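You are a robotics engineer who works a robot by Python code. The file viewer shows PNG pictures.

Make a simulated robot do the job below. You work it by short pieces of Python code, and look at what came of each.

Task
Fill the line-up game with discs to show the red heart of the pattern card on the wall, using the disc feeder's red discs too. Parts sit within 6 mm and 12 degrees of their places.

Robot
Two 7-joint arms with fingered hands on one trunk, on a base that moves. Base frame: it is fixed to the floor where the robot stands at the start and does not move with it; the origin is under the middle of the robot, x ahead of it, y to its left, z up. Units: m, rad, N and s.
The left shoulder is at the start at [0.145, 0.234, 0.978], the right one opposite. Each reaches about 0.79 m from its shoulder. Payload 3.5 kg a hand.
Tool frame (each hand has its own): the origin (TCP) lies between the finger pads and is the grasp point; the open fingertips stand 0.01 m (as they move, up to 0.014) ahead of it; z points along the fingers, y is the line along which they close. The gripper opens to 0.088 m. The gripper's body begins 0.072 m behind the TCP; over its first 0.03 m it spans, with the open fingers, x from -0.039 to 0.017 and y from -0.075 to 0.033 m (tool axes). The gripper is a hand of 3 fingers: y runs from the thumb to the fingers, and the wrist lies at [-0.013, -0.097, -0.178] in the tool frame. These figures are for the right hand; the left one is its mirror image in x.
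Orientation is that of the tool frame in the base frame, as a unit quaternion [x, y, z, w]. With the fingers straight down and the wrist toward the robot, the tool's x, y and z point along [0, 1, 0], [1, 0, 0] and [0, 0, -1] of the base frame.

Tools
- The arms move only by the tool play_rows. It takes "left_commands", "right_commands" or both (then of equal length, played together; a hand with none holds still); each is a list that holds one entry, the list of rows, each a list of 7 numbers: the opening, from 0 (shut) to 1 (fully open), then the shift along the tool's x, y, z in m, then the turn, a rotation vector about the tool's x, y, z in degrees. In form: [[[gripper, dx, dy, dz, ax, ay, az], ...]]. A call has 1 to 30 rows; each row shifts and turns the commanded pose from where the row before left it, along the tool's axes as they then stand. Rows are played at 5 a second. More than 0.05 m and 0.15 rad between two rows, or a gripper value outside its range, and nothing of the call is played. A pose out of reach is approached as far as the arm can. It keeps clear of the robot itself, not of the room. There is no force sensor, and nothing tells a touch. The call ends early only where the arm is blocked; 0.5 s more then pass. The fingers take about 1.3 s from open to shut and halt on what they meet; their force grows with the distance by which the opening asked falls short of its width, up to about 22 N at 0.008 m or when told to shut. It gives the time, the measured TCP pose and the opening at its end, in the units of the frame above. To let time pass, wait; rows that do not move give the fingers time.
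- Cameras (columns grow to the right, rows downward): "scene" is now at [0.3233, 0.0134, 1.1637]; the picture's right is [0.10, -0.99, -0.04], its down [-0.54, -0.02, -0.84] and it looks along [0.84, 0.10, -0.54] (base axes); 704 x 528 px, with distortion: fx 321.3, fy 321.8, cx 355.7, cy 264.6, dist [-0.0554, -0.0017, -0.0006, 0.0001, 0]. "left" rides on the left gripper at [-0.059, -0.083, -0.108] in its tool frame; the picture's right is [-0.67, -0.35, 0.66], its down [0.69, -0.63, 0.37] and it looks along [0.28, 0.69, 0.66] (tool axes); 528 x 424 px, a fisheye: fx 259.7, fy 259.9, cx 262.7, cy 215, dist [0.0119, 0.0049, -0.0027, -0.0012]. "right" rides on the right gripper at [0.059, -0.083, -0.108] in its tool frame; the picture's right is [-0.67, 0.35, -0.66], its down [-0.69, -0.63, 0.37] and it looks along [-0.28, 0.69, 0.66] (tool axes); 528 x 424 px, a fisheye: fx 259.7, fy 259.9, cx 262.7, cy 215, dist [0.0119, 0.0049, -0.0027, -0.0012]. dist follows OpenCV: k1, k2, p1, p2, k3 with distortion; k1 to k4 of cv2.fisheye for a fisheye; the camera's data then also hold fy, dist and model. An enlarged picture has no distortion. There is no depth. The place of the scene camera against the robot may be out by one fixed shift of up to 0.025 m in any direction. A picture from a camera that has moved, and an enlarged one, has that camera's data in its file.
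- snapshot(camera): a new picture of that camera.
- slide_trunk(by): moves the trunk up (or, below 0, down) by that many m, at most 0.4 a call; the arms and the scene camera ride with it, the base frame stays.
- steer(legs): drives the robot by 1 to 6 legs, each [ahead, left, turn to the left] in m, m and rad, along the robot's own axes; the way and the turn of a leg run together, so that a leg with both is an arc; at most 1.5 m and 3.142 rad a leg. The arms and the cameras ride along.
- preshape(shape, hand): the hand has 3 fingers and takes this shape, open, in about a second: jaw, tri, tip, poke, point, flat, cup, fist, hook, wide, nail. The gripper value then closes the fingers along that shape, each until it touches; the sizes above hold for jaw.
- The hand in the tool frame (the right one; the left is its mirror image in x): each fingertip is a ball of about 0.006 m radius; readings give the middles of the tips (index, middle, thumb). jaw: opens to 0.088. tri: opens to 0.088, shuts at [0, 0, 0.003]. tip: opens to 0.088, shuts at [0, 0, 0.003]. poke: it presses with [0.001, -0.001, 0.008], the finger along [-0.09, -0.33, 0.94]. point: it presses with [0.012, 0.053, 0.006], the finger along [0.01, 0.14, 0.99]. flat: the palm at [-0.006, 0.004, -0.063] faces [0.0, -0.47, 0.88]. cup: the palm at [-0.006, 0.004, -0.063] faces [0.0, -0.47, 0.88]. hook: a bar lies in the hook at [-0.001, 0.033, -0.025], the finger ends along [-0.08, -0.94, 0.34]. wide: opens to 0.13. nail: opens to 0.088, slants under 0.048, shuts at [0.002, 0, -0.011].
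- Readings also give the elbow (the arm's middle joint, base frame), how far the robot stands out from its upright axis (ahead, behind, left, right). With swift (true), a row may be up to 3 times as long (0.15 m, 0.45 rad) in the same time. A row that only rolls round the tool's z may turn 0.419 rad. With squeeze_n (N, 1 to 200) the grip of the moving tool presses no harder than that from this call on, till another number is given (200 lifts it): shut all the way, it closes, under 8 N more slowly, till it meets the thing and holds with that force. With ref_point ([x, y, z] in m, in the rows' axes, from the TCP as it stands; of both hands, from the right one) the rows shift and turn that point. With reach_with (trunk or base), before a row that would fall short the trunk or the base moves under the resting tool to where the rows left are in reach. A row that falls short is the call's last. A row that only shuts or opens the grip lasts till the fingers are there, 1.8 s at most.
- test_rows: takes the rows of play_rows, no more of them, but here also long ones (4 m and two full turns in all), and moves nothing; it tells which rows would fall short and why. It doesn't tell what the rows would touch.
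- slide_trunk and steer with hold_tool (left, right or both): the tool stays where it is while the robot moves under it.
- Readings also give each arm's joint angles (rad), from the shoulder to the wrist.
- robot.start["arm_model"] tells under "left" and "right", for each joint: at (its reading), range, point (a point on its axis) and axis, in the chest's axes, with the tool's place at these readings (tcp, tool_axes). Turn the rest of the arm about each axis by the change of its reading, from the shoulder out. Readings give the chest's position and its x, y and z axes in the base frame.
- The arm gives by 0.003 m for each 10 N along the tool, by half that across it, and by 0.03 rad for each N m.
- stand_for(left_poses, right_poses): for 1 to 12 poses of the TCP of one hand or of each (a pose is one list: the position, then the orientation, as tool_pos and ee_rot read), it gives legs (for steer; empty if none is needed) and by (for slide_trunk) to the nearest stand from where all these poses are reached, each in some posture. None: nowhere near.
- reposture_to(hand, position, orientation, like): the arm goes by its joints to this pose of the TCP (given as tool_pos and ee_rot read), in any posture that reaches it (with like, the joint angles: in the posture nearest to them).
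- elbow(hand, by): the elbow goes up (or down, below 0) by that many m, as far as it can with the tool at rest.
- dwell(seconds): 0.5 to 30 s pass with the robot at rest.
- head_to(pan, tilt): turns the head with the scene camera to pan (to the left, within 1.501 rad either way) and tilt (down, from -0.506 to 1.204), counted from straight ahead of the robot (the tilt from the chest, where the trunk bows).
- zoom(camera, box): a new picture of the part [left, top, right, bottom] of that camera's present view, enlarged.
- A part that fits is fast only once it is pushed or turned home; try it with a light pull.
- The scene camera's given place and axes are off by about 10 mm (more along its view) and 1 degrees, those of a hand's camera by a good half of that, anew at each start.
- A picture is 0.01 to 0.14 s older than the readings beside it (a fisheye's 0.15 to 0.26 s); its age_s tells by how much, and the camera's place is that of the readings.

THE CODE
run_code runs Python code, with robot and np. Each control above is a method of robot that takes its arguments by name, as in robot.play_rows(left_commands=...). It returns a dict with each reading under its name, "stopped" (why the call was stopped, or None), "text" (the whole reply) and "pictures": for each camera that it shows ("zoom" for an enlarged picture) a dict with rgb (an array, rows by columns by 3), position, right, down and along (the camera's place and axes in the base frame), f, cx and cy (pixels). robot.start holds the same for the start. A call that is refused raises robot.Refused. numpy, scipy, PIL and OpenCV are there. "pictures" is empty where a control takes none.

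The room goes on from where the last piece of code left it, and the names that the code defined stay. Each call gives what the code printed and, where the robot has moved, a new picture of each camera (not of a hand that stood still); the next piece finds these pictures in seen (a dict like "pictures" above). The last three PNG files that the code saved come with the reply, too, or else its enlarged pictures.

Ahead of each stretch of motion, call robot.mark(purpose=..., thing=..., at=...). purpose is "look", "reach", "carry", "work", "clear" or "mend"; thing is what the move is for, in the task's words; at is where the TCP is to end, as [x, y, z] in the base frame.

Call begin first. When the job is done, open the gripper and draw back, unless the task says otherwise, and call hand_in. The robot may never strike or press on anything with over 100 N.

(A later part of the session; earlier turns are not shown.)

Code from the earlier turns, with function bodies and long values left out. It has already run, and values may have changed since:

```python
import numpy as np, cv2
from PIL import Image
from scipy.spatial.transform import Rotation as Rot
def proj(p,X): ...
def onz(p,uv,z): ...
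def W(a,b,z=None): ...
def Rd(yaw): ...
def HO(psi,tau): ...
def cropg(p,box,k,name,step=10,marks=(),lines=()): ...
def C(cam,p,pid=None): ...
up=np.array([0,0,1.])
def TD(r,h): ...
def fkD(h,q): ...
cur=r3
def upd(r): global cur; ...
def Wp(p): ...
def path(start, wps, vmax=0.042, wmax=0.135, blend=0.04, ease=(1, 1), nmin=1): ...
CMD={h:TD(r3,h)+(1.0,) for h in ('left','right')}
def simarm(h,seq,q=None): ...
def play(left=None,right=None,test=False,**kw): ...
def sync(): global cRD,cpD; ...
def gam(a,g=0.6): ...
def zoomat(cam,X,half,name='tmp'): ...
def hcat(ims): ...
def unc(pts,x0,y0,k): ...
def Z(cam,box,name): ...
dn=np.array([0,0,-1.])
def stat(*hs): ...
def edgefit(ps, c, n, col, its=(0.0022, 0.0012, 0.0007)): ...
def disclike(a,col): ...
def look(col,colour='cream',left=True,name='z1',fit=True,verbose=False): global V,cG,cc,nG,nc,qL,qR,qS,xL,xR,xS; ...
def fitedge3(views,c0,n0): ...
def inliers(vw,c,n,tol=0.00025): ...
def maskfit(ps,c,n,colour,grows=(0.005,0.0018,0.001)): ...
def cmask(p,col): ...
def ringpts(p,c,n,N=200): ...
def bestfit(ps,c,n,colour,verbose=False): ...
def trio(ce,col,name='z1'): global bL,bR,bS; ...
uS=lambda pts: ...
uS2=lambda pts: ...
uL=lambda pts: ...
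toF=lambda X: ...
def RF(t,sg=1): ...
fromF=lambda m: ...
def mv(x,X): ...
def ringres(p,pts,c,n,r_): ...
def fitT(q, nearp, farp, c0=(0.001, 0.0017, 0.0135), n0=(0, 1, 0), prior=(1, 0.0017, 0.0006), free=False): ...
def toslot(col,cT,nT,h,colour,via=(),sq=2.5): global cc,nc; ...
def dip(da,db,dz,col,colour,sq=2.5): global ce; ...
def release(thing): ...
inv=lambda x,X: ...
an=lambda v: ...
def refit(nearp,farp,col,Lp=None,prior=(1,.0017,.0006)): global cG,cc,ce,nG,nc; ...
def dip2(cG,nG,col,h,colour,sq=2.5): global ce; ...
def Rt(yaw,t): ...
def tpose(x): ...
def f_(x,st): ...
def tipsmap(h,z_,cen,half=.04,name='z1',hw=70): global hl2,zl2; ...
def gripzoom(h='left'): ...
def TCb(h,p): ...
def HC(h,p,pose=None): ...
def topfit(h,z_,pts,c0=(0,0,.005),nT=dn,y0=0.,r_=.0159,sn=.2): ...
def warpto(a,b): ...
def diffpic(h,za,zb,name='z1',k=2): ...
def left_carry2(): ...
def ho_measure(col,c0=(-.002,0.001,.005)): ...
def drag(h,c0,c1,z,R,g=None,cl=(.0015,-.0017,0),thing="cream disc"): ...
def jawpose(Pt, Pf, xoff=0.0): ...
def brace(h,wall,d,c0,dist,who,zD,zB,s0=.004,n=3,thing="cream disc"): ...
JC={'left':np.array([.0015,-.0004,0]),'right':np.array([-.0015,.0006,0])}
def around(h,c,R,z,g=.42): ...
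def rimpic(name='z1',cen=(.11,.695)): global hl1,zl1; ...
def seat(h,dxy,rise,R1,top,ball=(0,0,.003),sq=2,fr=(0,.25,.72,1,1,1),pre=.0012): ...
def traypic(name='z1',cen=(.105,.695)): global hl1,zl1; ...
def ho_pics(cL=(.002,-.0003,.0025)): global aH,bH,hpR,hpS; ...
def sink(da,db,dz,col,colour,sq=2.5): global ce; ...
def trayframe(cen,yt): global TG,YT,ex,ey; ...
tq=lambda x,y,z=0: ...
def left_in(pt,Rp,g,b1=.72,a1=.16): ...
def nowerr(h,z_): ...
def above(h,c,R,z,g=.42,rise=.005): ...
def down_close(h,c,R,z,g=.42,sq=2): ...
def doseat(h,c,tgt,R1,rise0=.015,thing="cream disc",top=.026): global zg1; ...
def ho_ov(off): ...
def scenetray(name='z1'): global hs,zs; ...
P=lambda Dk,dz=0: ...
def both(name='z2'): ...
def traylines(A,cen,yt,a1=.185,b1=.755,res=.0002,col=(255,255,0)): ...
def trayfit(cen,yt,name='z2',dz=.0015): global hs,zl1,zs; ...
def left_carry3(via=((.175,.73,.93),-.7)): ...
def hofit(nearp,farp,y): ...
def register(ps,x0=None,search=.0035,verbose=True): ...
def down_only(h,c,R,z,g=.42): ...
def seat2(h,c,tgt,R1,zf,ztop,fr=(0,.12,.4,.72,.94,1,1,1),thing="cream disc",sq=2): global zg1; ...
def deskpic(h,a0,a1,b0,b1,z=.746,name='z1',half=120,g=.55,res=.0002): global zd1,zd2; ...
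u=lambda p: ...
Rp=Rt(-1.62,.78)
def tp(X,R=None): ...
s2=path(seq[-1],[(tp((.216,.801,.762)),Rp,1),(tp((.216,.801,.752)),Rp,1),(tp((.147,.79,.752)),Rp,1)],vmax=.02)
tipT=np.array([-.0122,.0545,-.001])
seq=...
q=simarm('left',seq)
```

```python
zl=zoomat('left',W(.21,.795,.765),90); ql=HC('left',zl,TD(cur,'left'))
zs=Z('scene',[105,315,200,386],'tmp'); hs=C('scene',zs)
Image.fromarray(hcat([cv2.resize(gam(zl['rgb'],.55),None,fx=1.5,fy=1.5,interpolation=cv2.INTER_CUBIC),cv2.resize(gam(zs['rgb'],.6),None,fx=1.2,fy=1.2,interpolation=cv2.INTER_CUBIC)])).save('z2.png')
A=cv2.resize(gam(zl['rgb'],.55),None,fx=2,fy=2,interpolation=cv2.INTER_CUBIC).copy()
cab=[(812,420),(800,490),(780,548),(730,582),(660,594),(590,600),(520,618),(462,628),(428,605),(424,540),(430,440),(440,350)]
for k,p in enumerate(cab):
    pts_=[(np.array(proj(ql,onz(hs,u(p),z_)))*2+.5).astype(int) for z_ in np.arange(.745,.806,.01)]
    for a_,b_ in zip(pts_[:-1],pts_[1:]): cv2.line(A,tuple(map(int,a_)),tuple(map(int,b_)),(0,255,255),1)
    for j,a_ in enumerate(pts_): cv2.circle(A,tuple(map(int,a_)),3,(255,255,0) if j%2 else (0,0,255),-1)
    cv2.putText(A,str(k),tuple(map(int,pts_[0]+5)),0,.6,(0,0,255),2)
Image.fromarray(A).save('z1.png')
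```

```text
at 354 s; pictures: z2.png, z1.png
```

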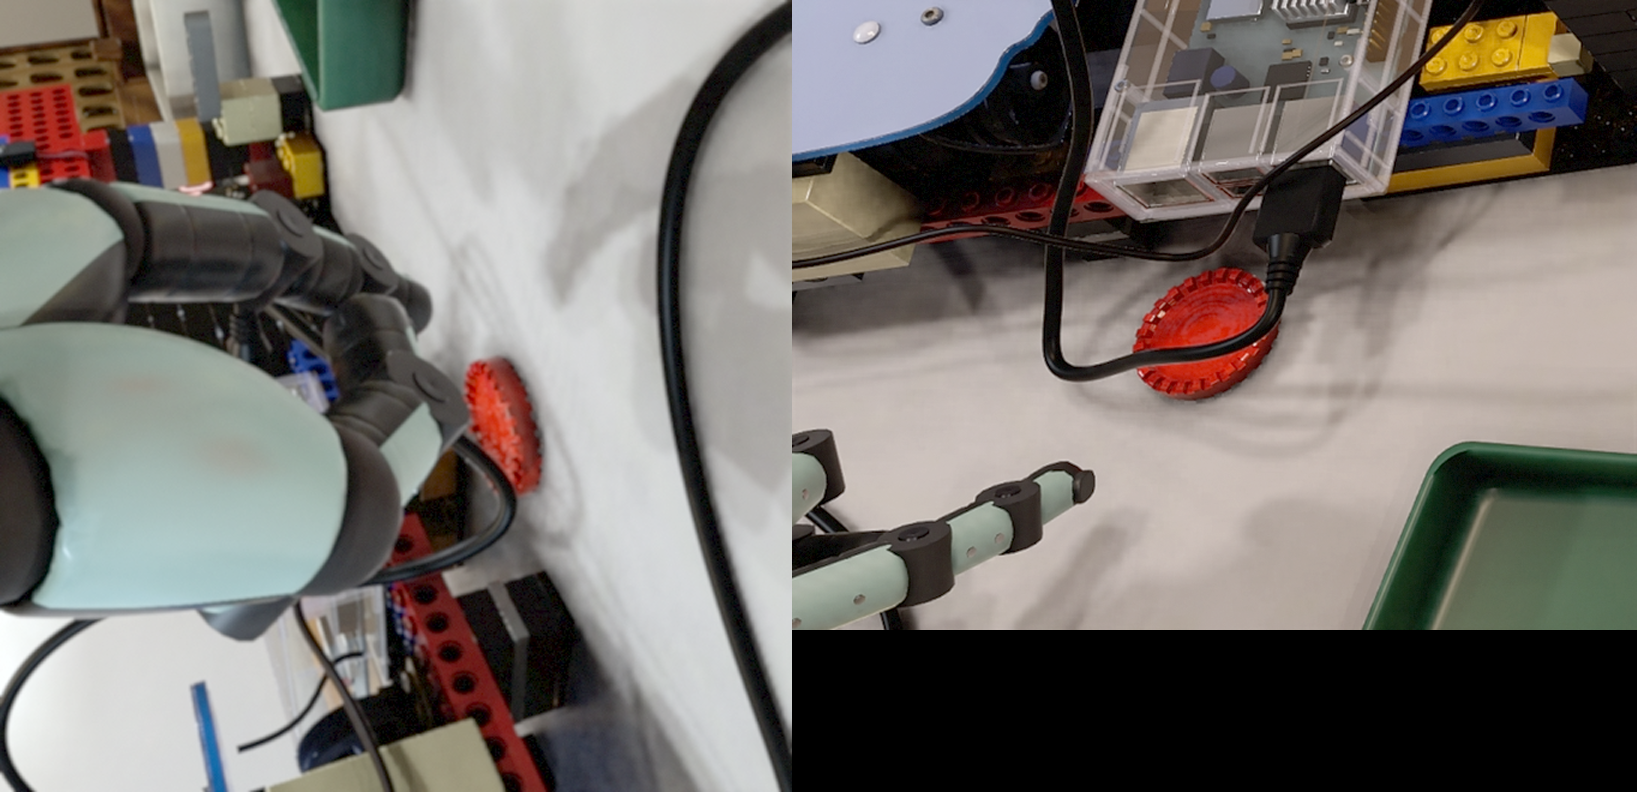

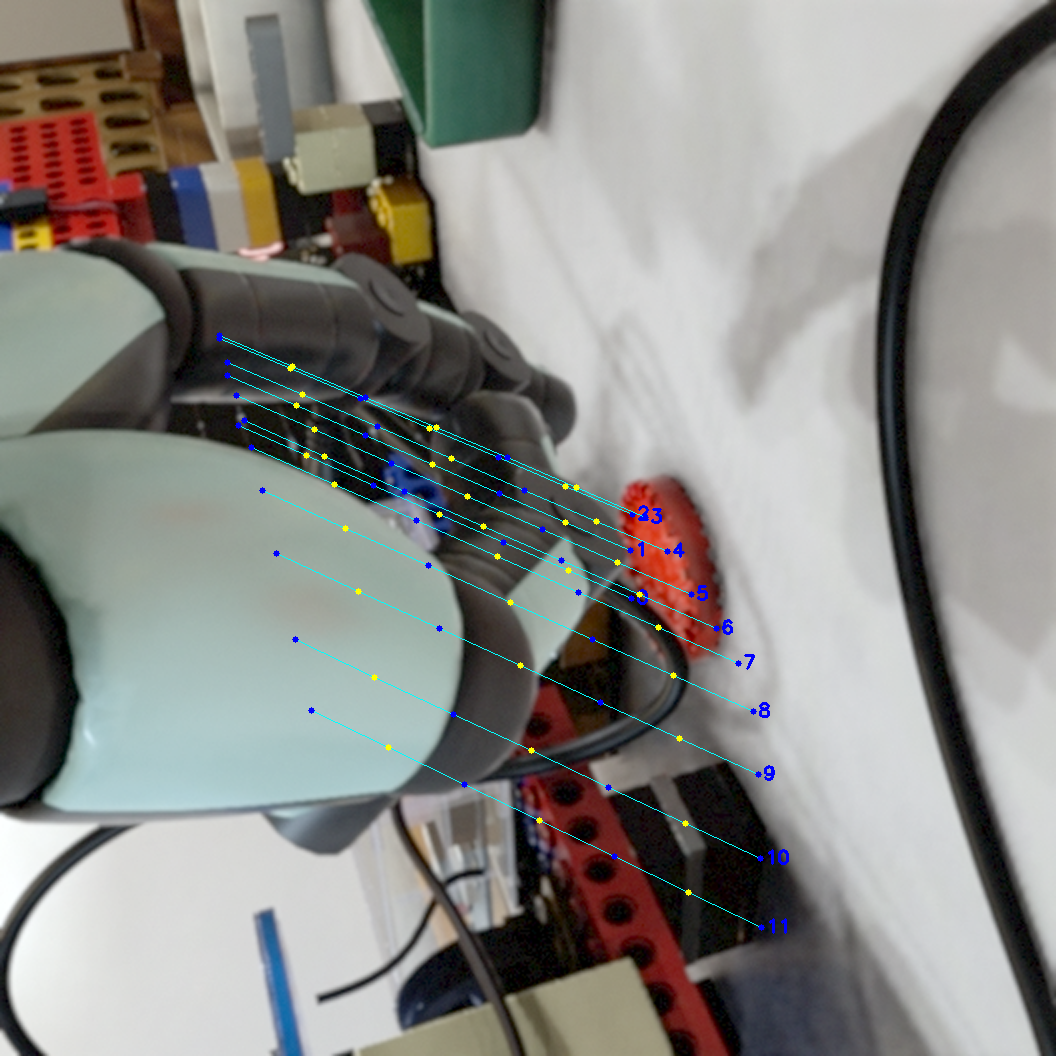

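```python
tipT=np.array([-.012,.0528,0.])
Rp=Rt(-1.60,.96)@Rot.from_rotvec([-.1,0,0]).as_matrix()
f=Rp@np.array([-.01,.14,.99]); print('finger',f)
Rp=Rt(-1.60,.96)@Rot.from_rotvec([.1,0,0]).as_matrix(); print('finger',Rp@np.array([-.01,.14,.99]))
for R_ in (Rt(-1.60,.96)@Rot.from_rotvec([-.1,0,0]).as_matrix(),Rp):
    p=tp((.2118,.794,.751),R_); print([np.round(p+R_@np.array(t),3) for t in ([-.059,-.083,-.108],[-.0153,.0256,-.0229],[-.015,.01,-.018],[.013,-.097,-.178],[-.017,-.075,-.072])])
```

```text
finger [ 0.7825 -0.2611 -0.5651]
finger [ 0.8111 -0.0642 -0.5812]
[array([0.112, 0.943, 0.766]), array([0.194, 0.824, 0.76 ]), array([0.2  , 0.839, 0.756]), array([0.098, 0.964, 0.864]), array([0.165, 0.93 , 0.781])]
[array([0.089, 0.922, 0.782]), array([0.19 , 0.819, 0.763]), array([0.193, 0.835, 0.761]), array([0.073, 0.929, 0.882]), array([0.143, 0.916, 0.795])]
at 354 s; pictures: none, as the robot has not moved
```

```python
Rp=Rt(-1.60,.96)@Rot.from_rotvec([.12,0,0]).as_matrix(); sync()
seq=path(CMD['left'],[(tp((.192,.796,.759)),Rp,1),(tp((.205,.794,.7555)),Rp,1)],vmax=.012,wmax=.08,blend=.004)+[(tp((.2105,.794,.755)),Rp,1),(tp((.212,.794,.7535)),Rp,1),(tp((.212,.794,.7512)),Rp,1)]
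simarm('left',seq); play(left=seq); print(cur['left_fingertips']); pm,Rm=TD(cur,'left'); print('tip',pm+Rm@np.array(cur['left_fingertips'][0]))
def pushpic(h,X,half=70):
    zl=zoomat(h,W(*X),half); zs=zoomat('scene',W(*X),44)
    Image.fromarray(hcat([cv2.resize(gam(zl['rgb'],.55),None,fx=1.5,fy=1.5,interpolation=cv2.INTER_CUBIC),cropg(dict(rgb=gam(zs['rgb'],.6)),(150,100,550,450),2.2,None)])).save('z1.png')
pushpic('left',(.215,.795,.75))
```

```text
left 9 rows; bottle 0.223 margin 0.56 err 0.0002 |q6| 1.67 dq 0.08 [ 0.07  0.16  0.77  1.51  1.67 -1.67 -2.15] elbow [-0.15  0.74  0.9 ]
left t=356.6 [0.2131 0.8459 0.7663] err [-2.1 -0.4  1.6] open 0.0805 tips [-0.0112, 0.0529, 0.0002] [-0.0153, 0.0256, -0.0229] q [ 0.02  0.24  0.66  1.51  1.7  -1.55 -2.15]
[[-0.0112, 0.0529, 0.0002], [0.008, -0.0048, -0.0482], [-0.0153, 0.0256, -0.0229]]
tip [0.2103 0.7935 0.7533]
at 357 s; pictures: scene, left, z1.png
```

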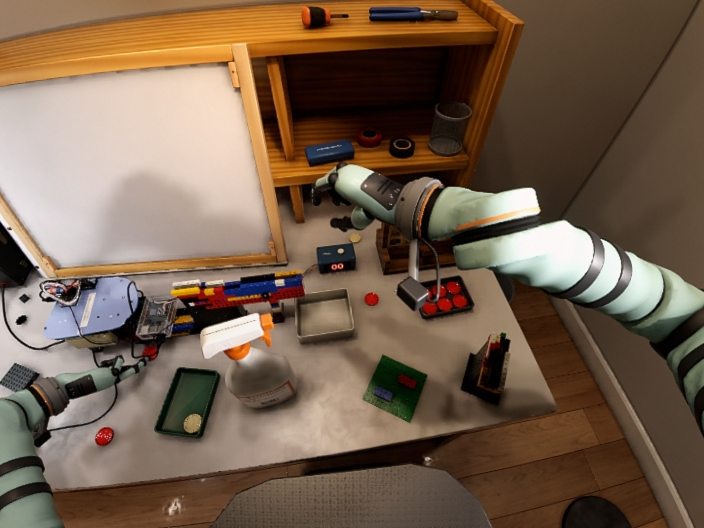

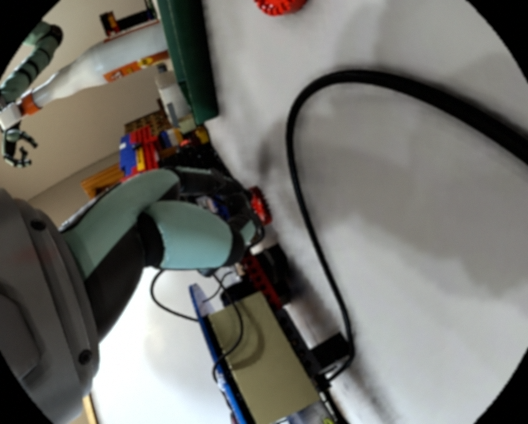

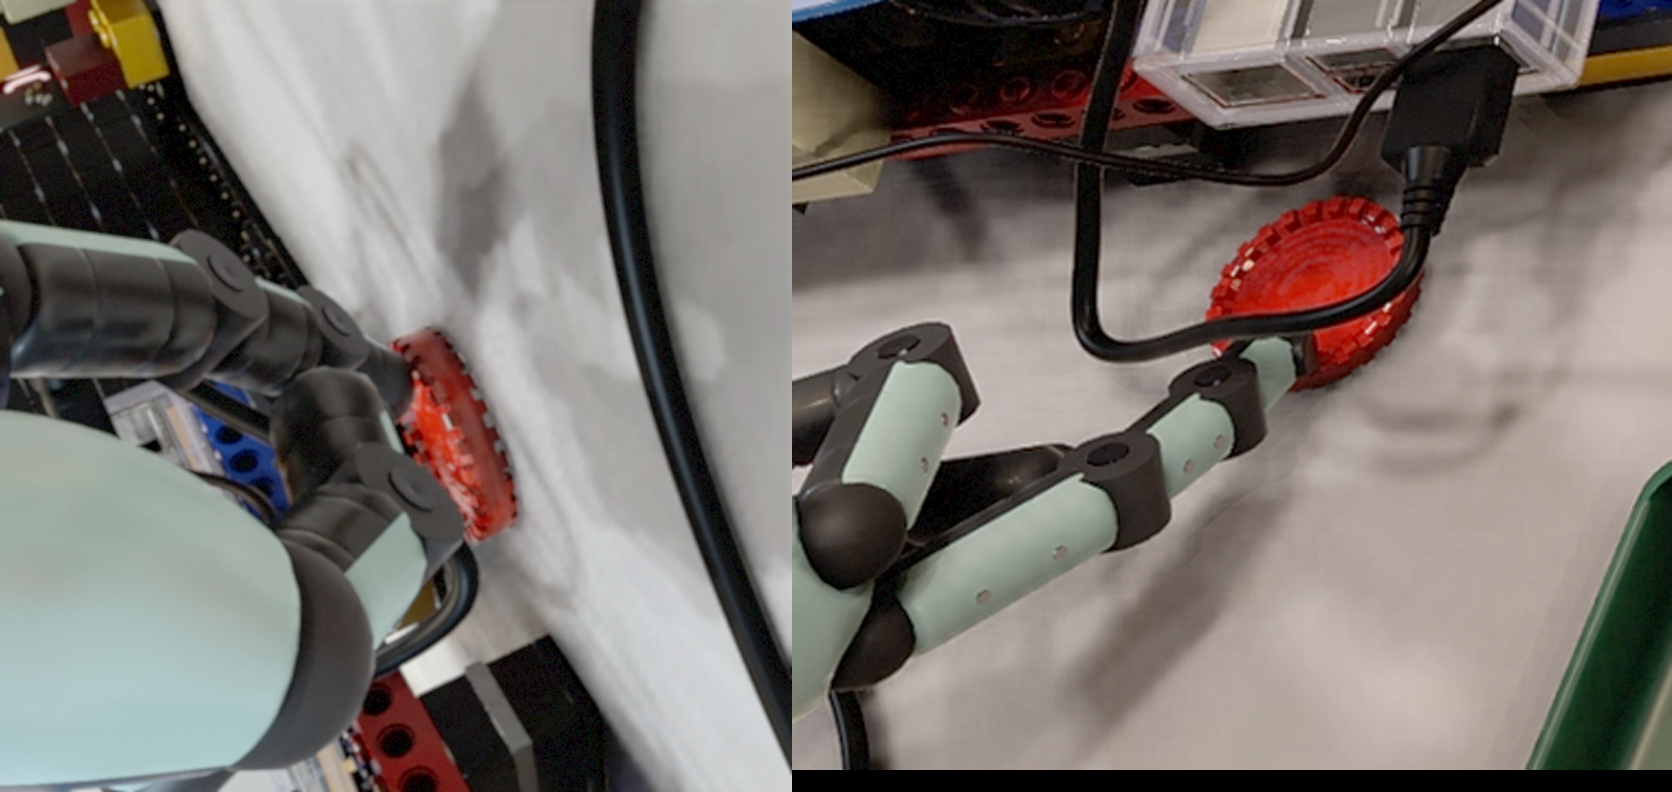

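```python
play(left=[(tp((.212-d_,.794,.7504)),Rp,1) for d_ in (0,.002,.007,.014,.02,.022)]); pm,Rm=TD(cur,'left'); print('tip',pm+Rm@np.array(cur['left_fingertips'][0]))
pushpic('left',(.2,.795,.75))
```

```text
left t=358.1 [0.1924 0.8461 0.7654] err [-0.9 -0.3  1.5] open 0.0805 tips [-0.0108, 0.0524, 0.0004] [-0.0153, 0.0256, -0.0229] q [-0.04  0.23  0.66  1.55  1.74 -1.56 -2.16]
tip [0.19   0.7941 0.7529]
at 359 s; pictures: scene, left, z1.png
```

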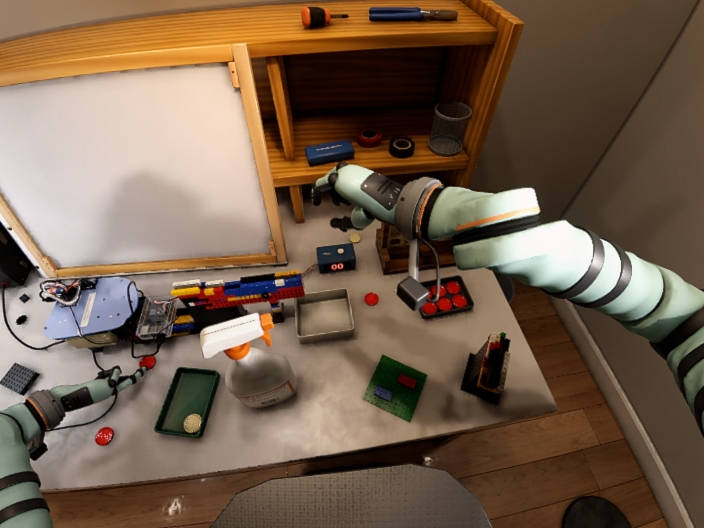

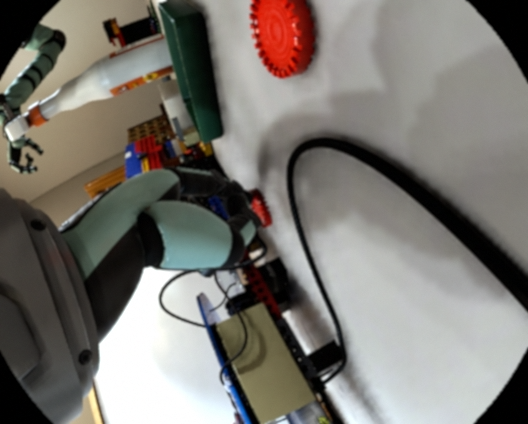

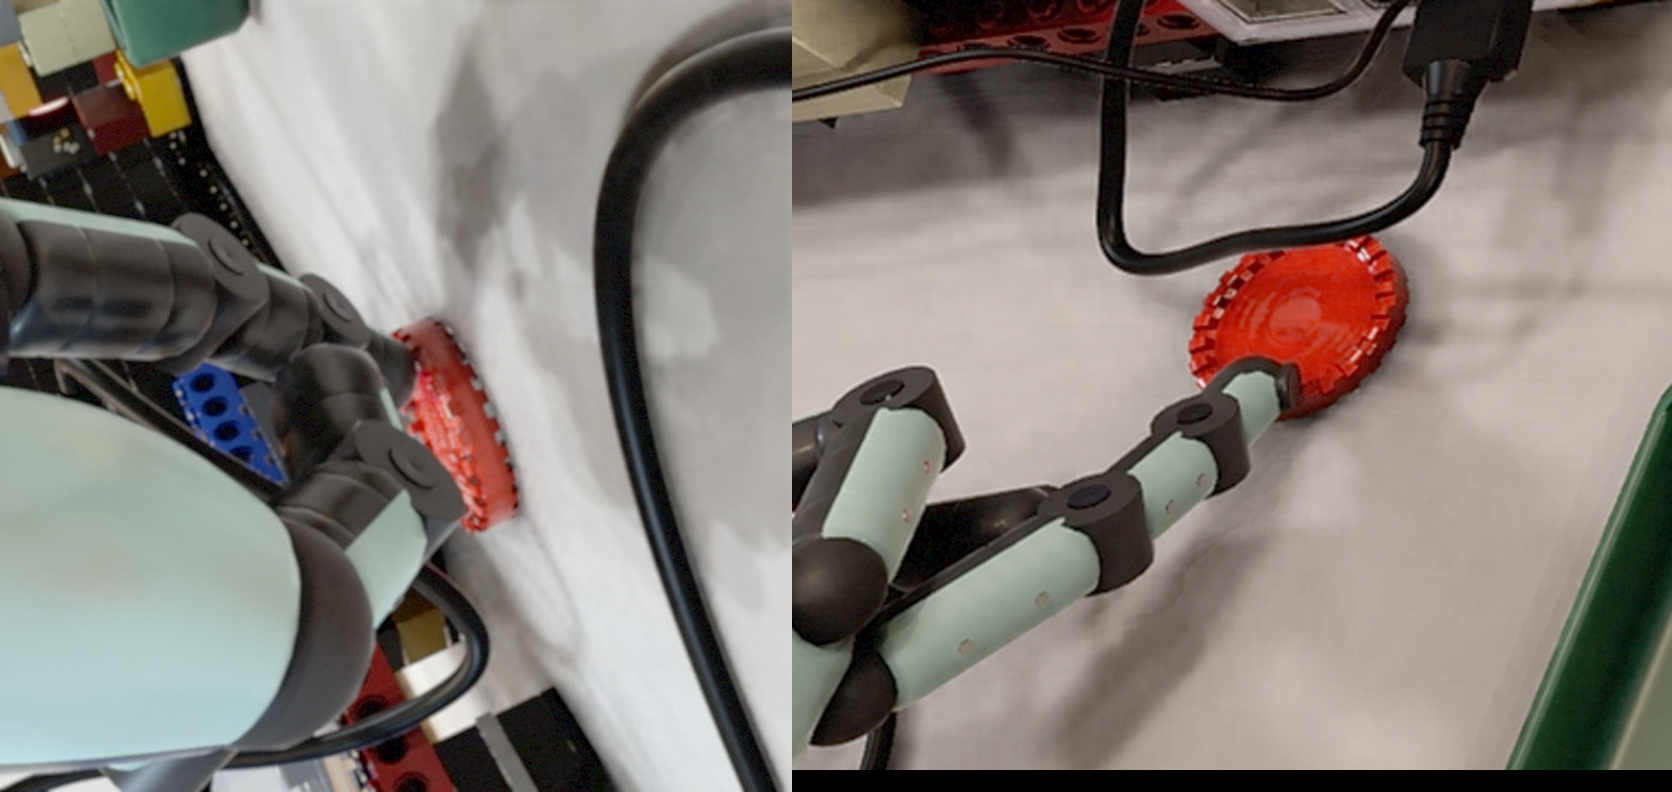

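```python
sync(); seq=path(CMD['left'],[(tp((.137,.787,.7504)),Rp,1)],vmax=.011); simarm('left',seq); play(left=seq)
pushpic('left',(.15,.788,.75))
```

```text
left 7 rows; bottle 0.226 margin 0.56 err 0.0001 |q6| 1.56 dq 0.03 [-0.19  0.16  0.68  1.69  1.8  -1.59 -2.17] elbow [-0.23  0.74  0.9 ]
left t=360.7 [0.1409 0.8409 0.7658] err [0.7 1.5 1.9] open 0.0 tips [-0.0116, 0.053, -0.0009] [-0.0153, 0.0256, -0.0229] q [-0.21  0.21  0.62  1.68  1.82 -1.52 -2.18]
at 362 s; pictures: scene, left, z1.png
```

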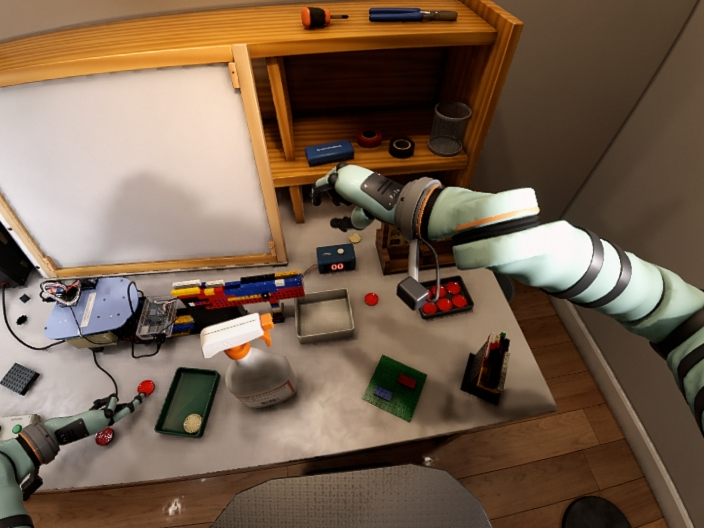

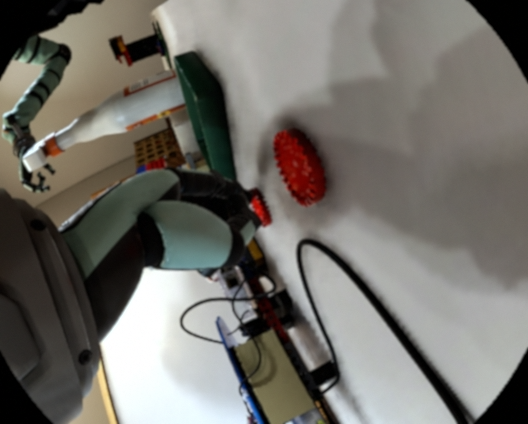

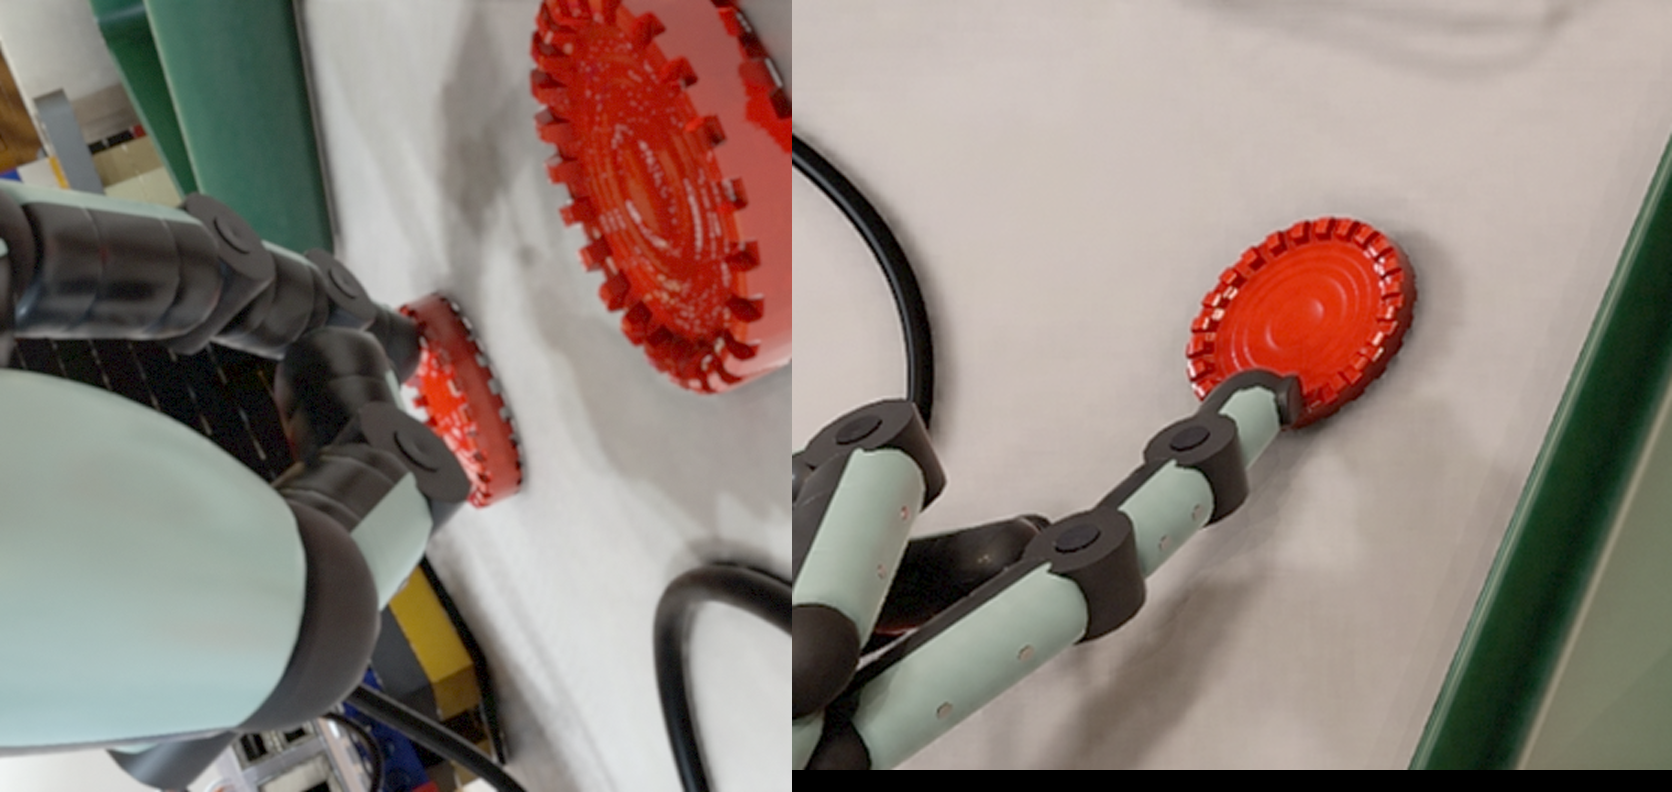

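```python
Rg=Rd(-1.3); c=np.array([.1525,.788]); sync()
robot.mark(purpose="reach", thing="red disc", at=Wp((c[0],c[1],.7495)))
pt=np.array([c[0],c[1],.785])-Rg@JC['left']; p0,R0,_=CMD['left']
seq=[(p0+up*.004,R0,1)]+path((p0+up*.004,R0,1),[(p0+up*.022,R0,1),(pt,Rg,1)],vmax=.02,blend=.012); simarm('left',seq)
print(min((p+R@tipT)[2] for p,R,_ in seq[2:]))
play(left=seq)
upd(robot.preshape(shape='jaw',hand='left'))
deskpic('left',.04,.19,.745,.88)
```

```text
left 11 rows; bottle 0.174 margin 0.61 err 0.0001 |q6| 1.52 dq 0.20 [ 0.01  0.65  0.18  1.66  1.86 -1.83 -0.74] elbow [-0.15  0.86  0.96]
0.7720611693074452
left t=364.4 [0.1514 0.7898 0.7851] err [0.2 2.6 0.1] open 0.0805 tips [-0.0128, 0.0514, 0.0002] [-0.0153, 0.0256, -0.0229] q [ 0.02  0.66  0.17  1.65  1.86 -1.83 -0.74]
(array([0.6, 2.3, 1. ]), array([ 0.0024,  0.0074, -0.0048]))
at 366 s; pictures: scene, left, z1.png
```

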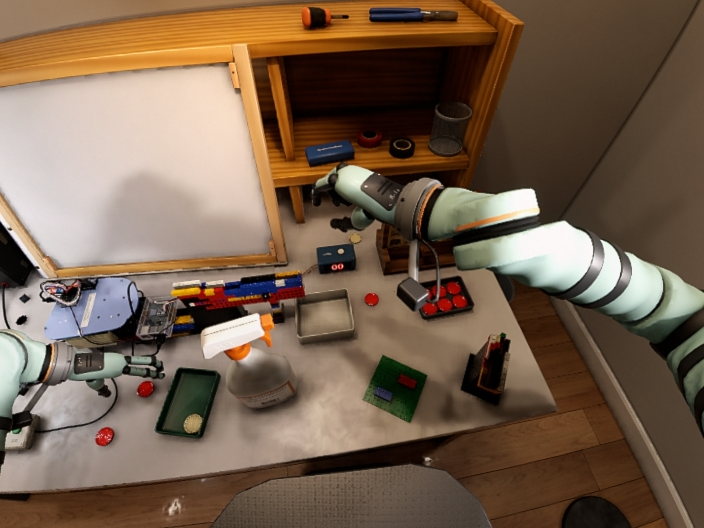

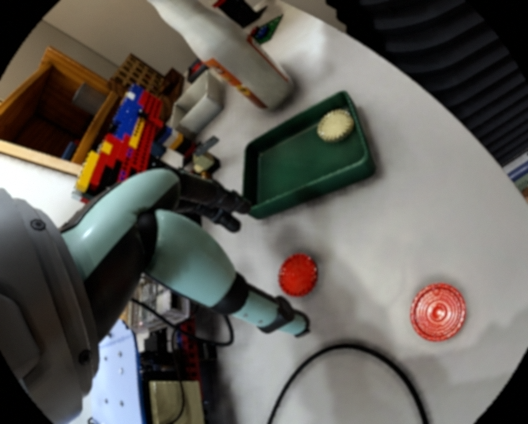

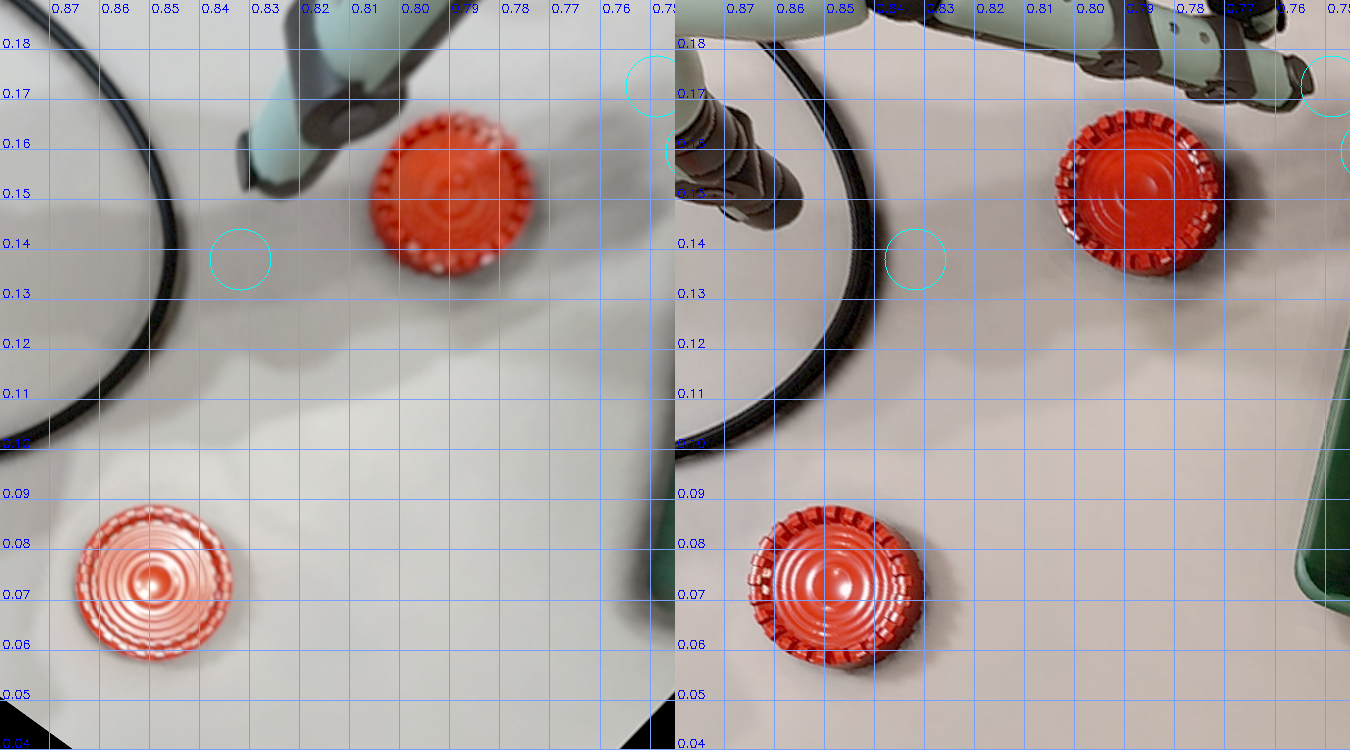

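```python
c=np.array([.1516,.7868]); pg=np.array([c[0],c[1],0])-Rg@JC['left']
play(left=[(pg+up*z_,Rg,.47) for z_ in (.782,.775,.767,.76,.7545,.751,.7497)])
zg0=gripzoom(); Image.fromarray(cropg(dict(rgb=gam(zg0['rgb'],.55)),(0,0,528,528),2,None)).save('z2.png'); deskpic('left',.04,.19,.745,.88)
```

```text
left t=367.3 [0.1514 0.7857 0.7511] err [ 1.1 -0.3  1.4] open 0.0408 tips [-0.0049, 0.0261, 0.0029] [0.0007, -0.0262, 0.003] q [ 0.03  0.6   0.16  1.56  1.78 -1.78 -0.85]
(array([0.4, 0.2, 1.8]), array([ 0.0006,  0.0068, -0.0064]))
at 367 s; pictures: scene, left, z2.png, z1.png
```

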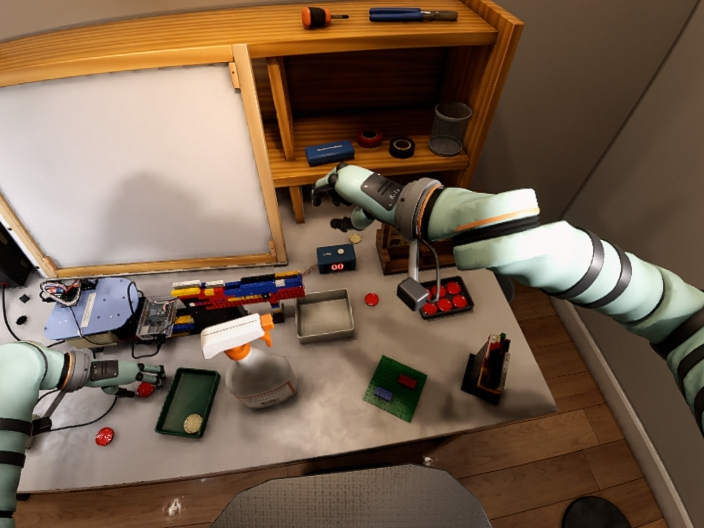

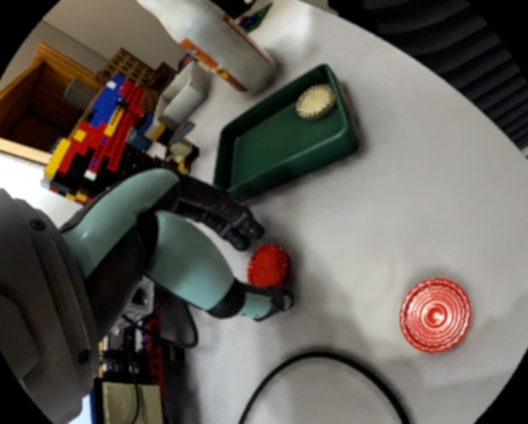

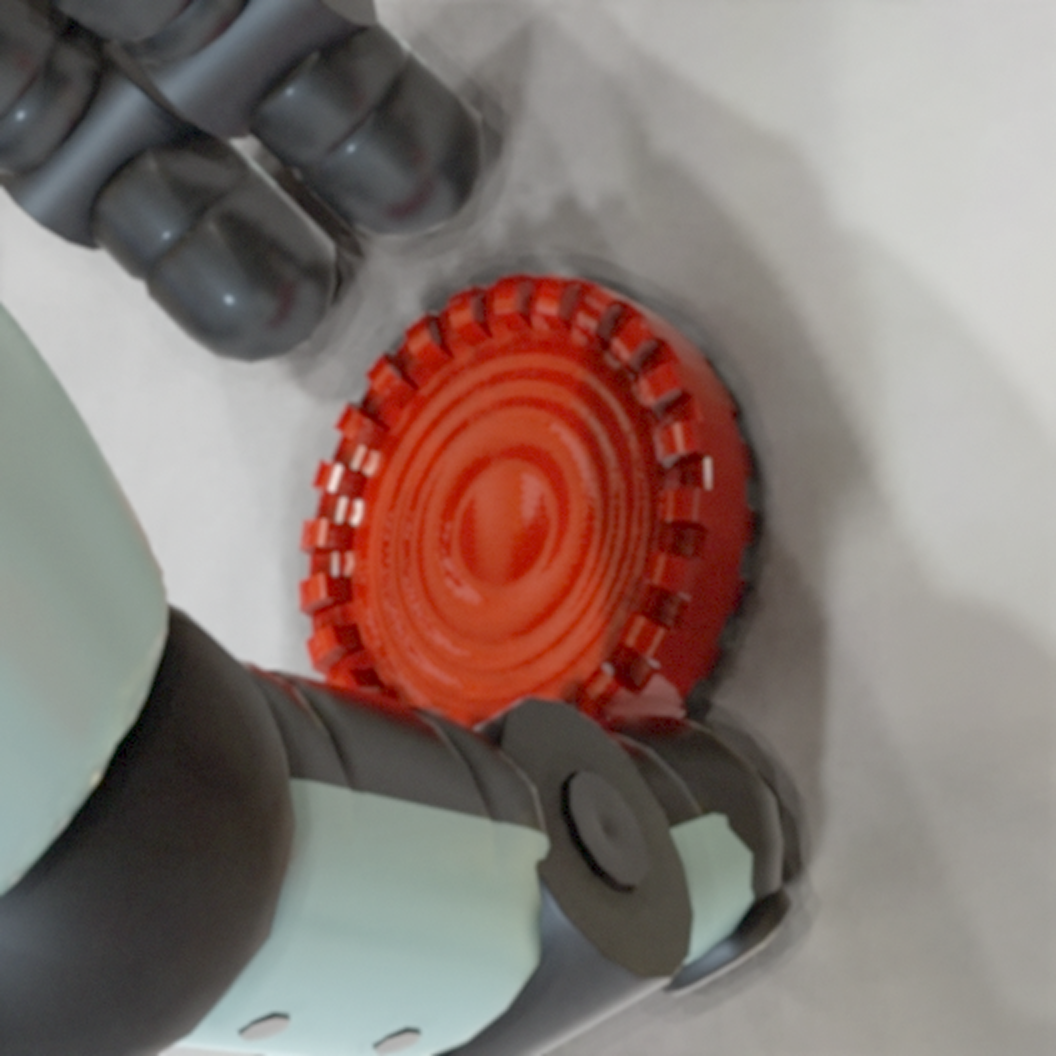

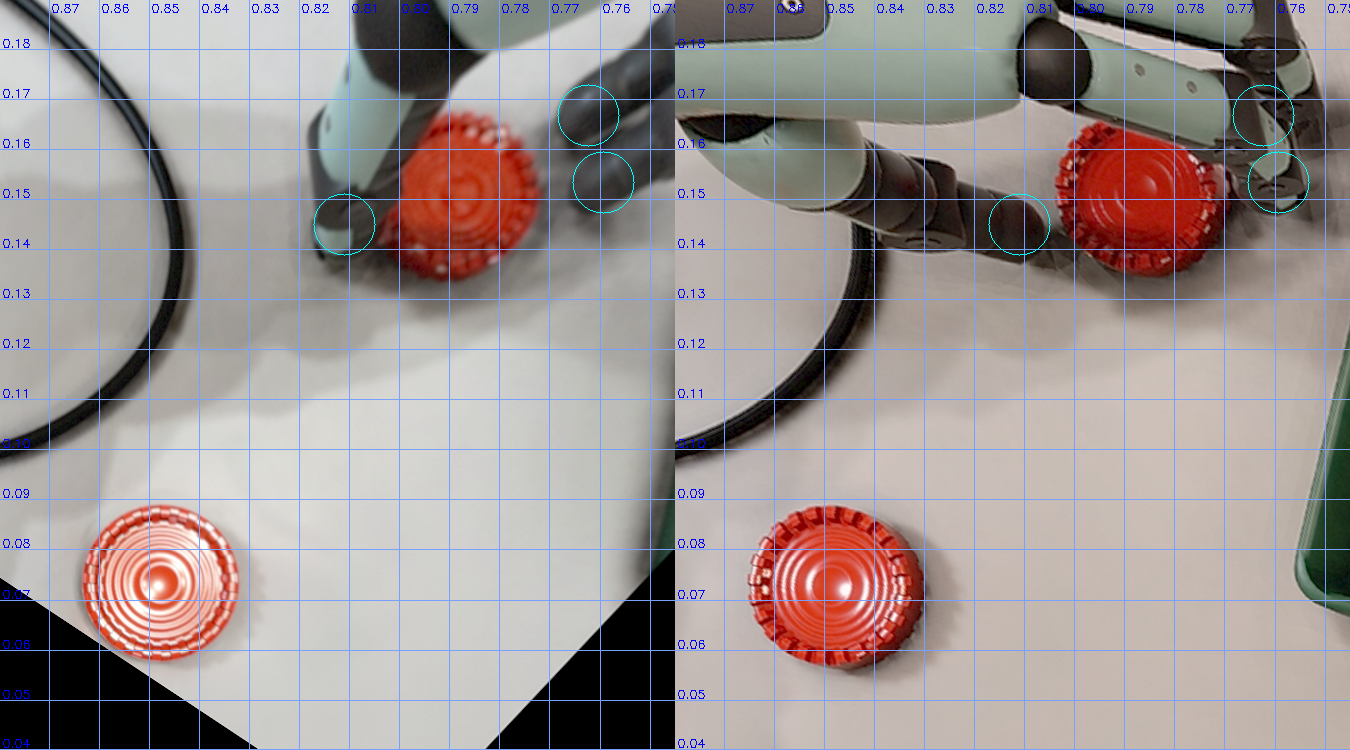

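```python
p0,R0,_=CMD['left']; p0=p0+np.array([-.0003,.001,0])
play(left=[(p0,R0,0)]*2+[(p0+up*.0002,R0,0)],squeeze_n=2); print(cur['left_fingertips'])
zg0=gripzoom(); Image.fromarray(cropg(dict(rgb=gam(zg0['rgb'],.55)),(0,0,528,528),2,None)).save('z1.png'); deskpic('left',.04,.19,.745,.88,name='z2')
```

```text
left t=368.4 [0.1512 0.7862 0.7508] err [ 1.2 -0.8  0.9] open 0.0261 tips [-0.0056, 0.0181, 0.0036] [0.0004, -0.0215, 0.0032] q [ 0.03  0.6   0.16  1.56  1.78 -1.78 -0.85]
[[-0.0056, 0.0181, 0.0036], [0.01, 0.0195, 0.0041], [0.0004, -0.0215, 0.0032]]
(array([ 0.5, -0.2,  1.3]), array([ 0.0012,  0.0068, -0.0065]))
at 368 s; pictures: scene, left, z1.png, z2.png
```

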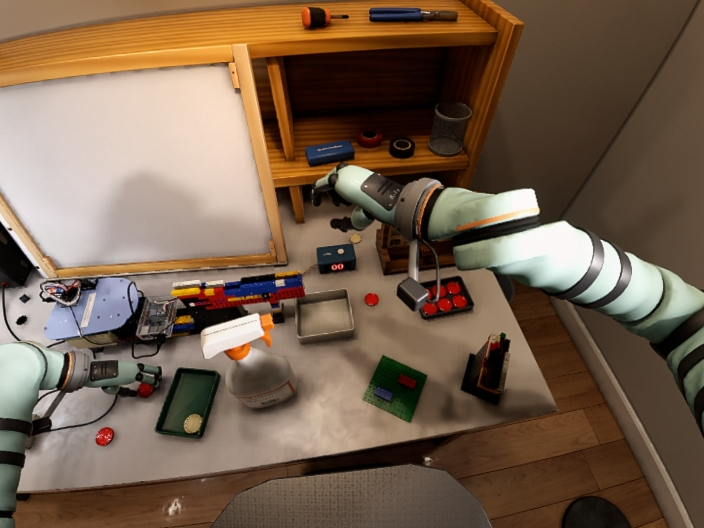

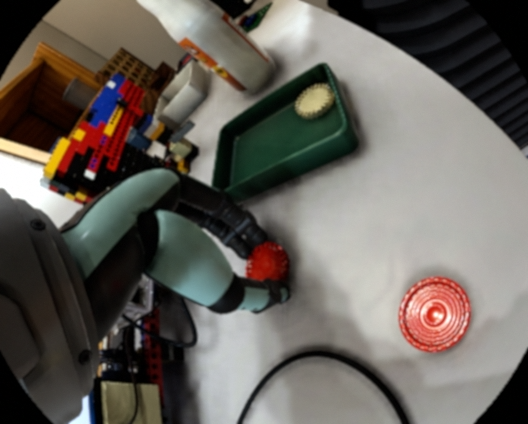

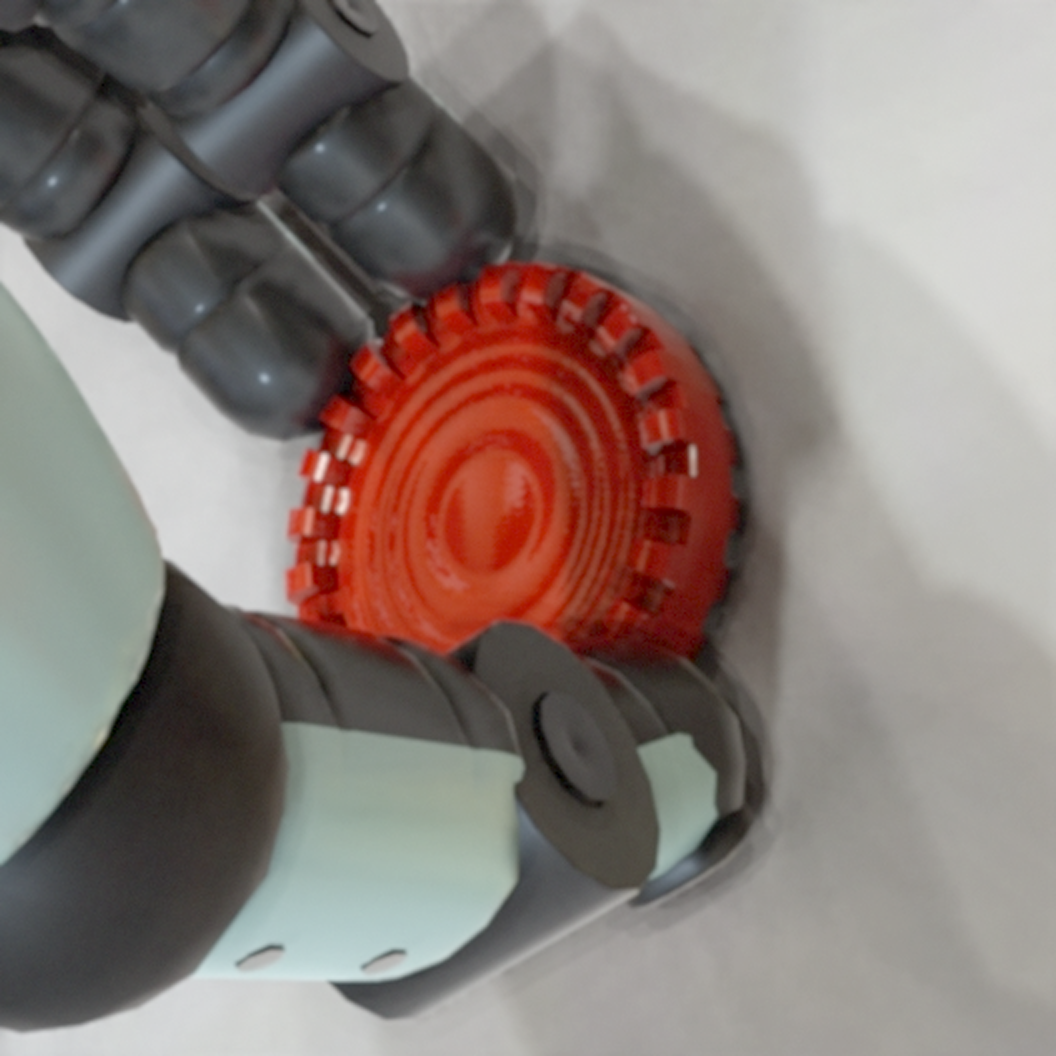

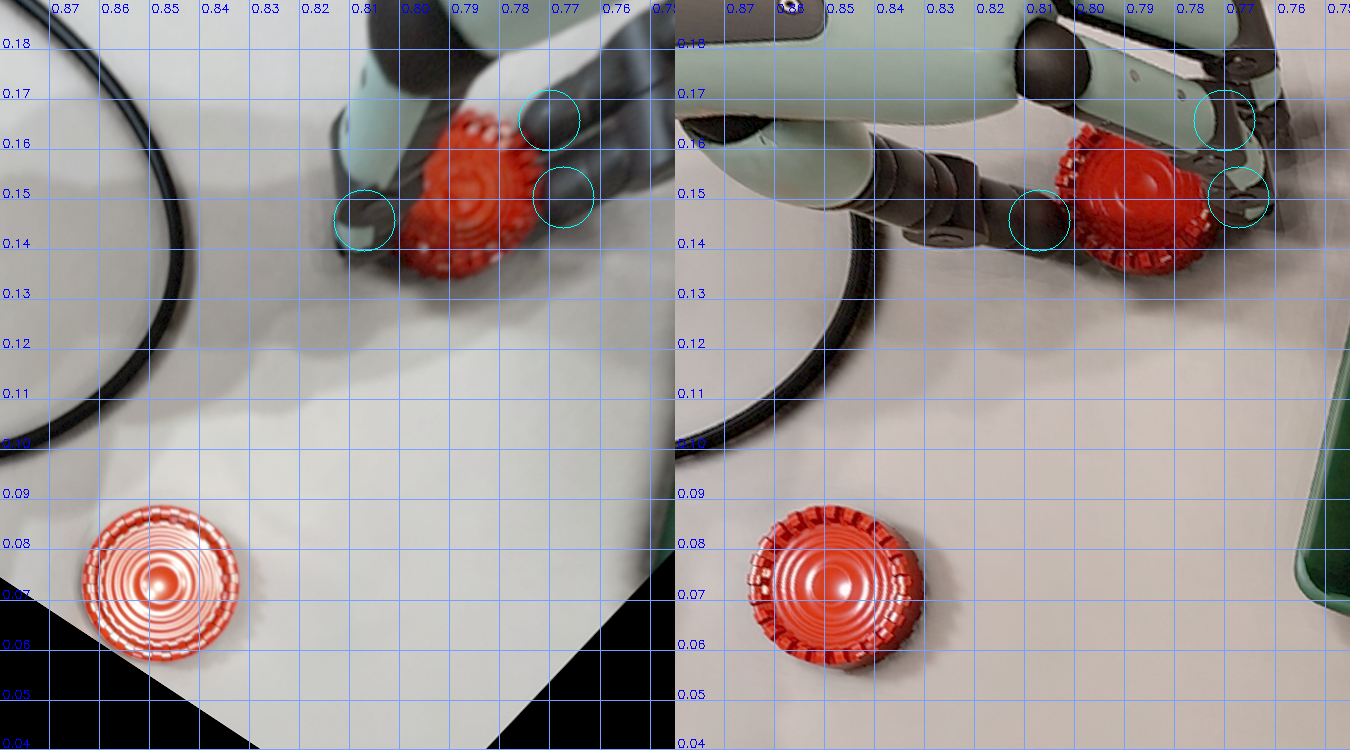

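```python
pts=[(289,524),(287,585),(302,463),(326,407),(357,356),(393,316),(436,289),(482,269),(527,264),(570,271),(607,292),(655,365),(670,425),(677,492)]
c_,n_=topfit('left',zg0,unc(pts,0,0,2),c0=(0,-.001,.007),nT=dn,y0=-.001,sn=.01)
p0,R0,_=CMD['left']; d=np.array([.073-.1518,.8485-.7868,0])
robot.mark(purpose="work", thing="red disc, seated deeper in the fingers on the other disc", at=Wp(p0+d))
play(left=[(p0+d*f_+up*z_,R0,0) for f_,z_ in ((0,.005),(.1,.012),(.35,.014),(.65,.014),(.9,.014),(1,.013),(1,.010))],squeeze_n=2)
zg1=gripzoom(); diffpic('left',zg0,zg1,'z2',2); print(nowerr('left',zg1))
Image.fromarray(cropg(dict(rgb=gam(zg1['rgb'],.55)),(0,0,528,528),2,None)).save('z1.png')
```

```text
disc in tool [ 1.81 -0.94  7.36] [ 0.005  0.003 -1.   ] r 15.71 rms 0.74
left t=370.1 [0.0717 0.8486 0.7611] err [ 0.6 -0.1  1.2] open 0.0282 tips [-0.0043, 0.0189, 0.0028] [0.0, -0.0218, 0.0017] q [-0.21  0.67  0.32  1.65  1.95 -1.83 -0.96]
(array([1.3, 0.2, 3.1]), array([-0.0011,  0.0059, -0.0033]))
at 370 s; pictures: scene, left, z2.png, z1.png
```

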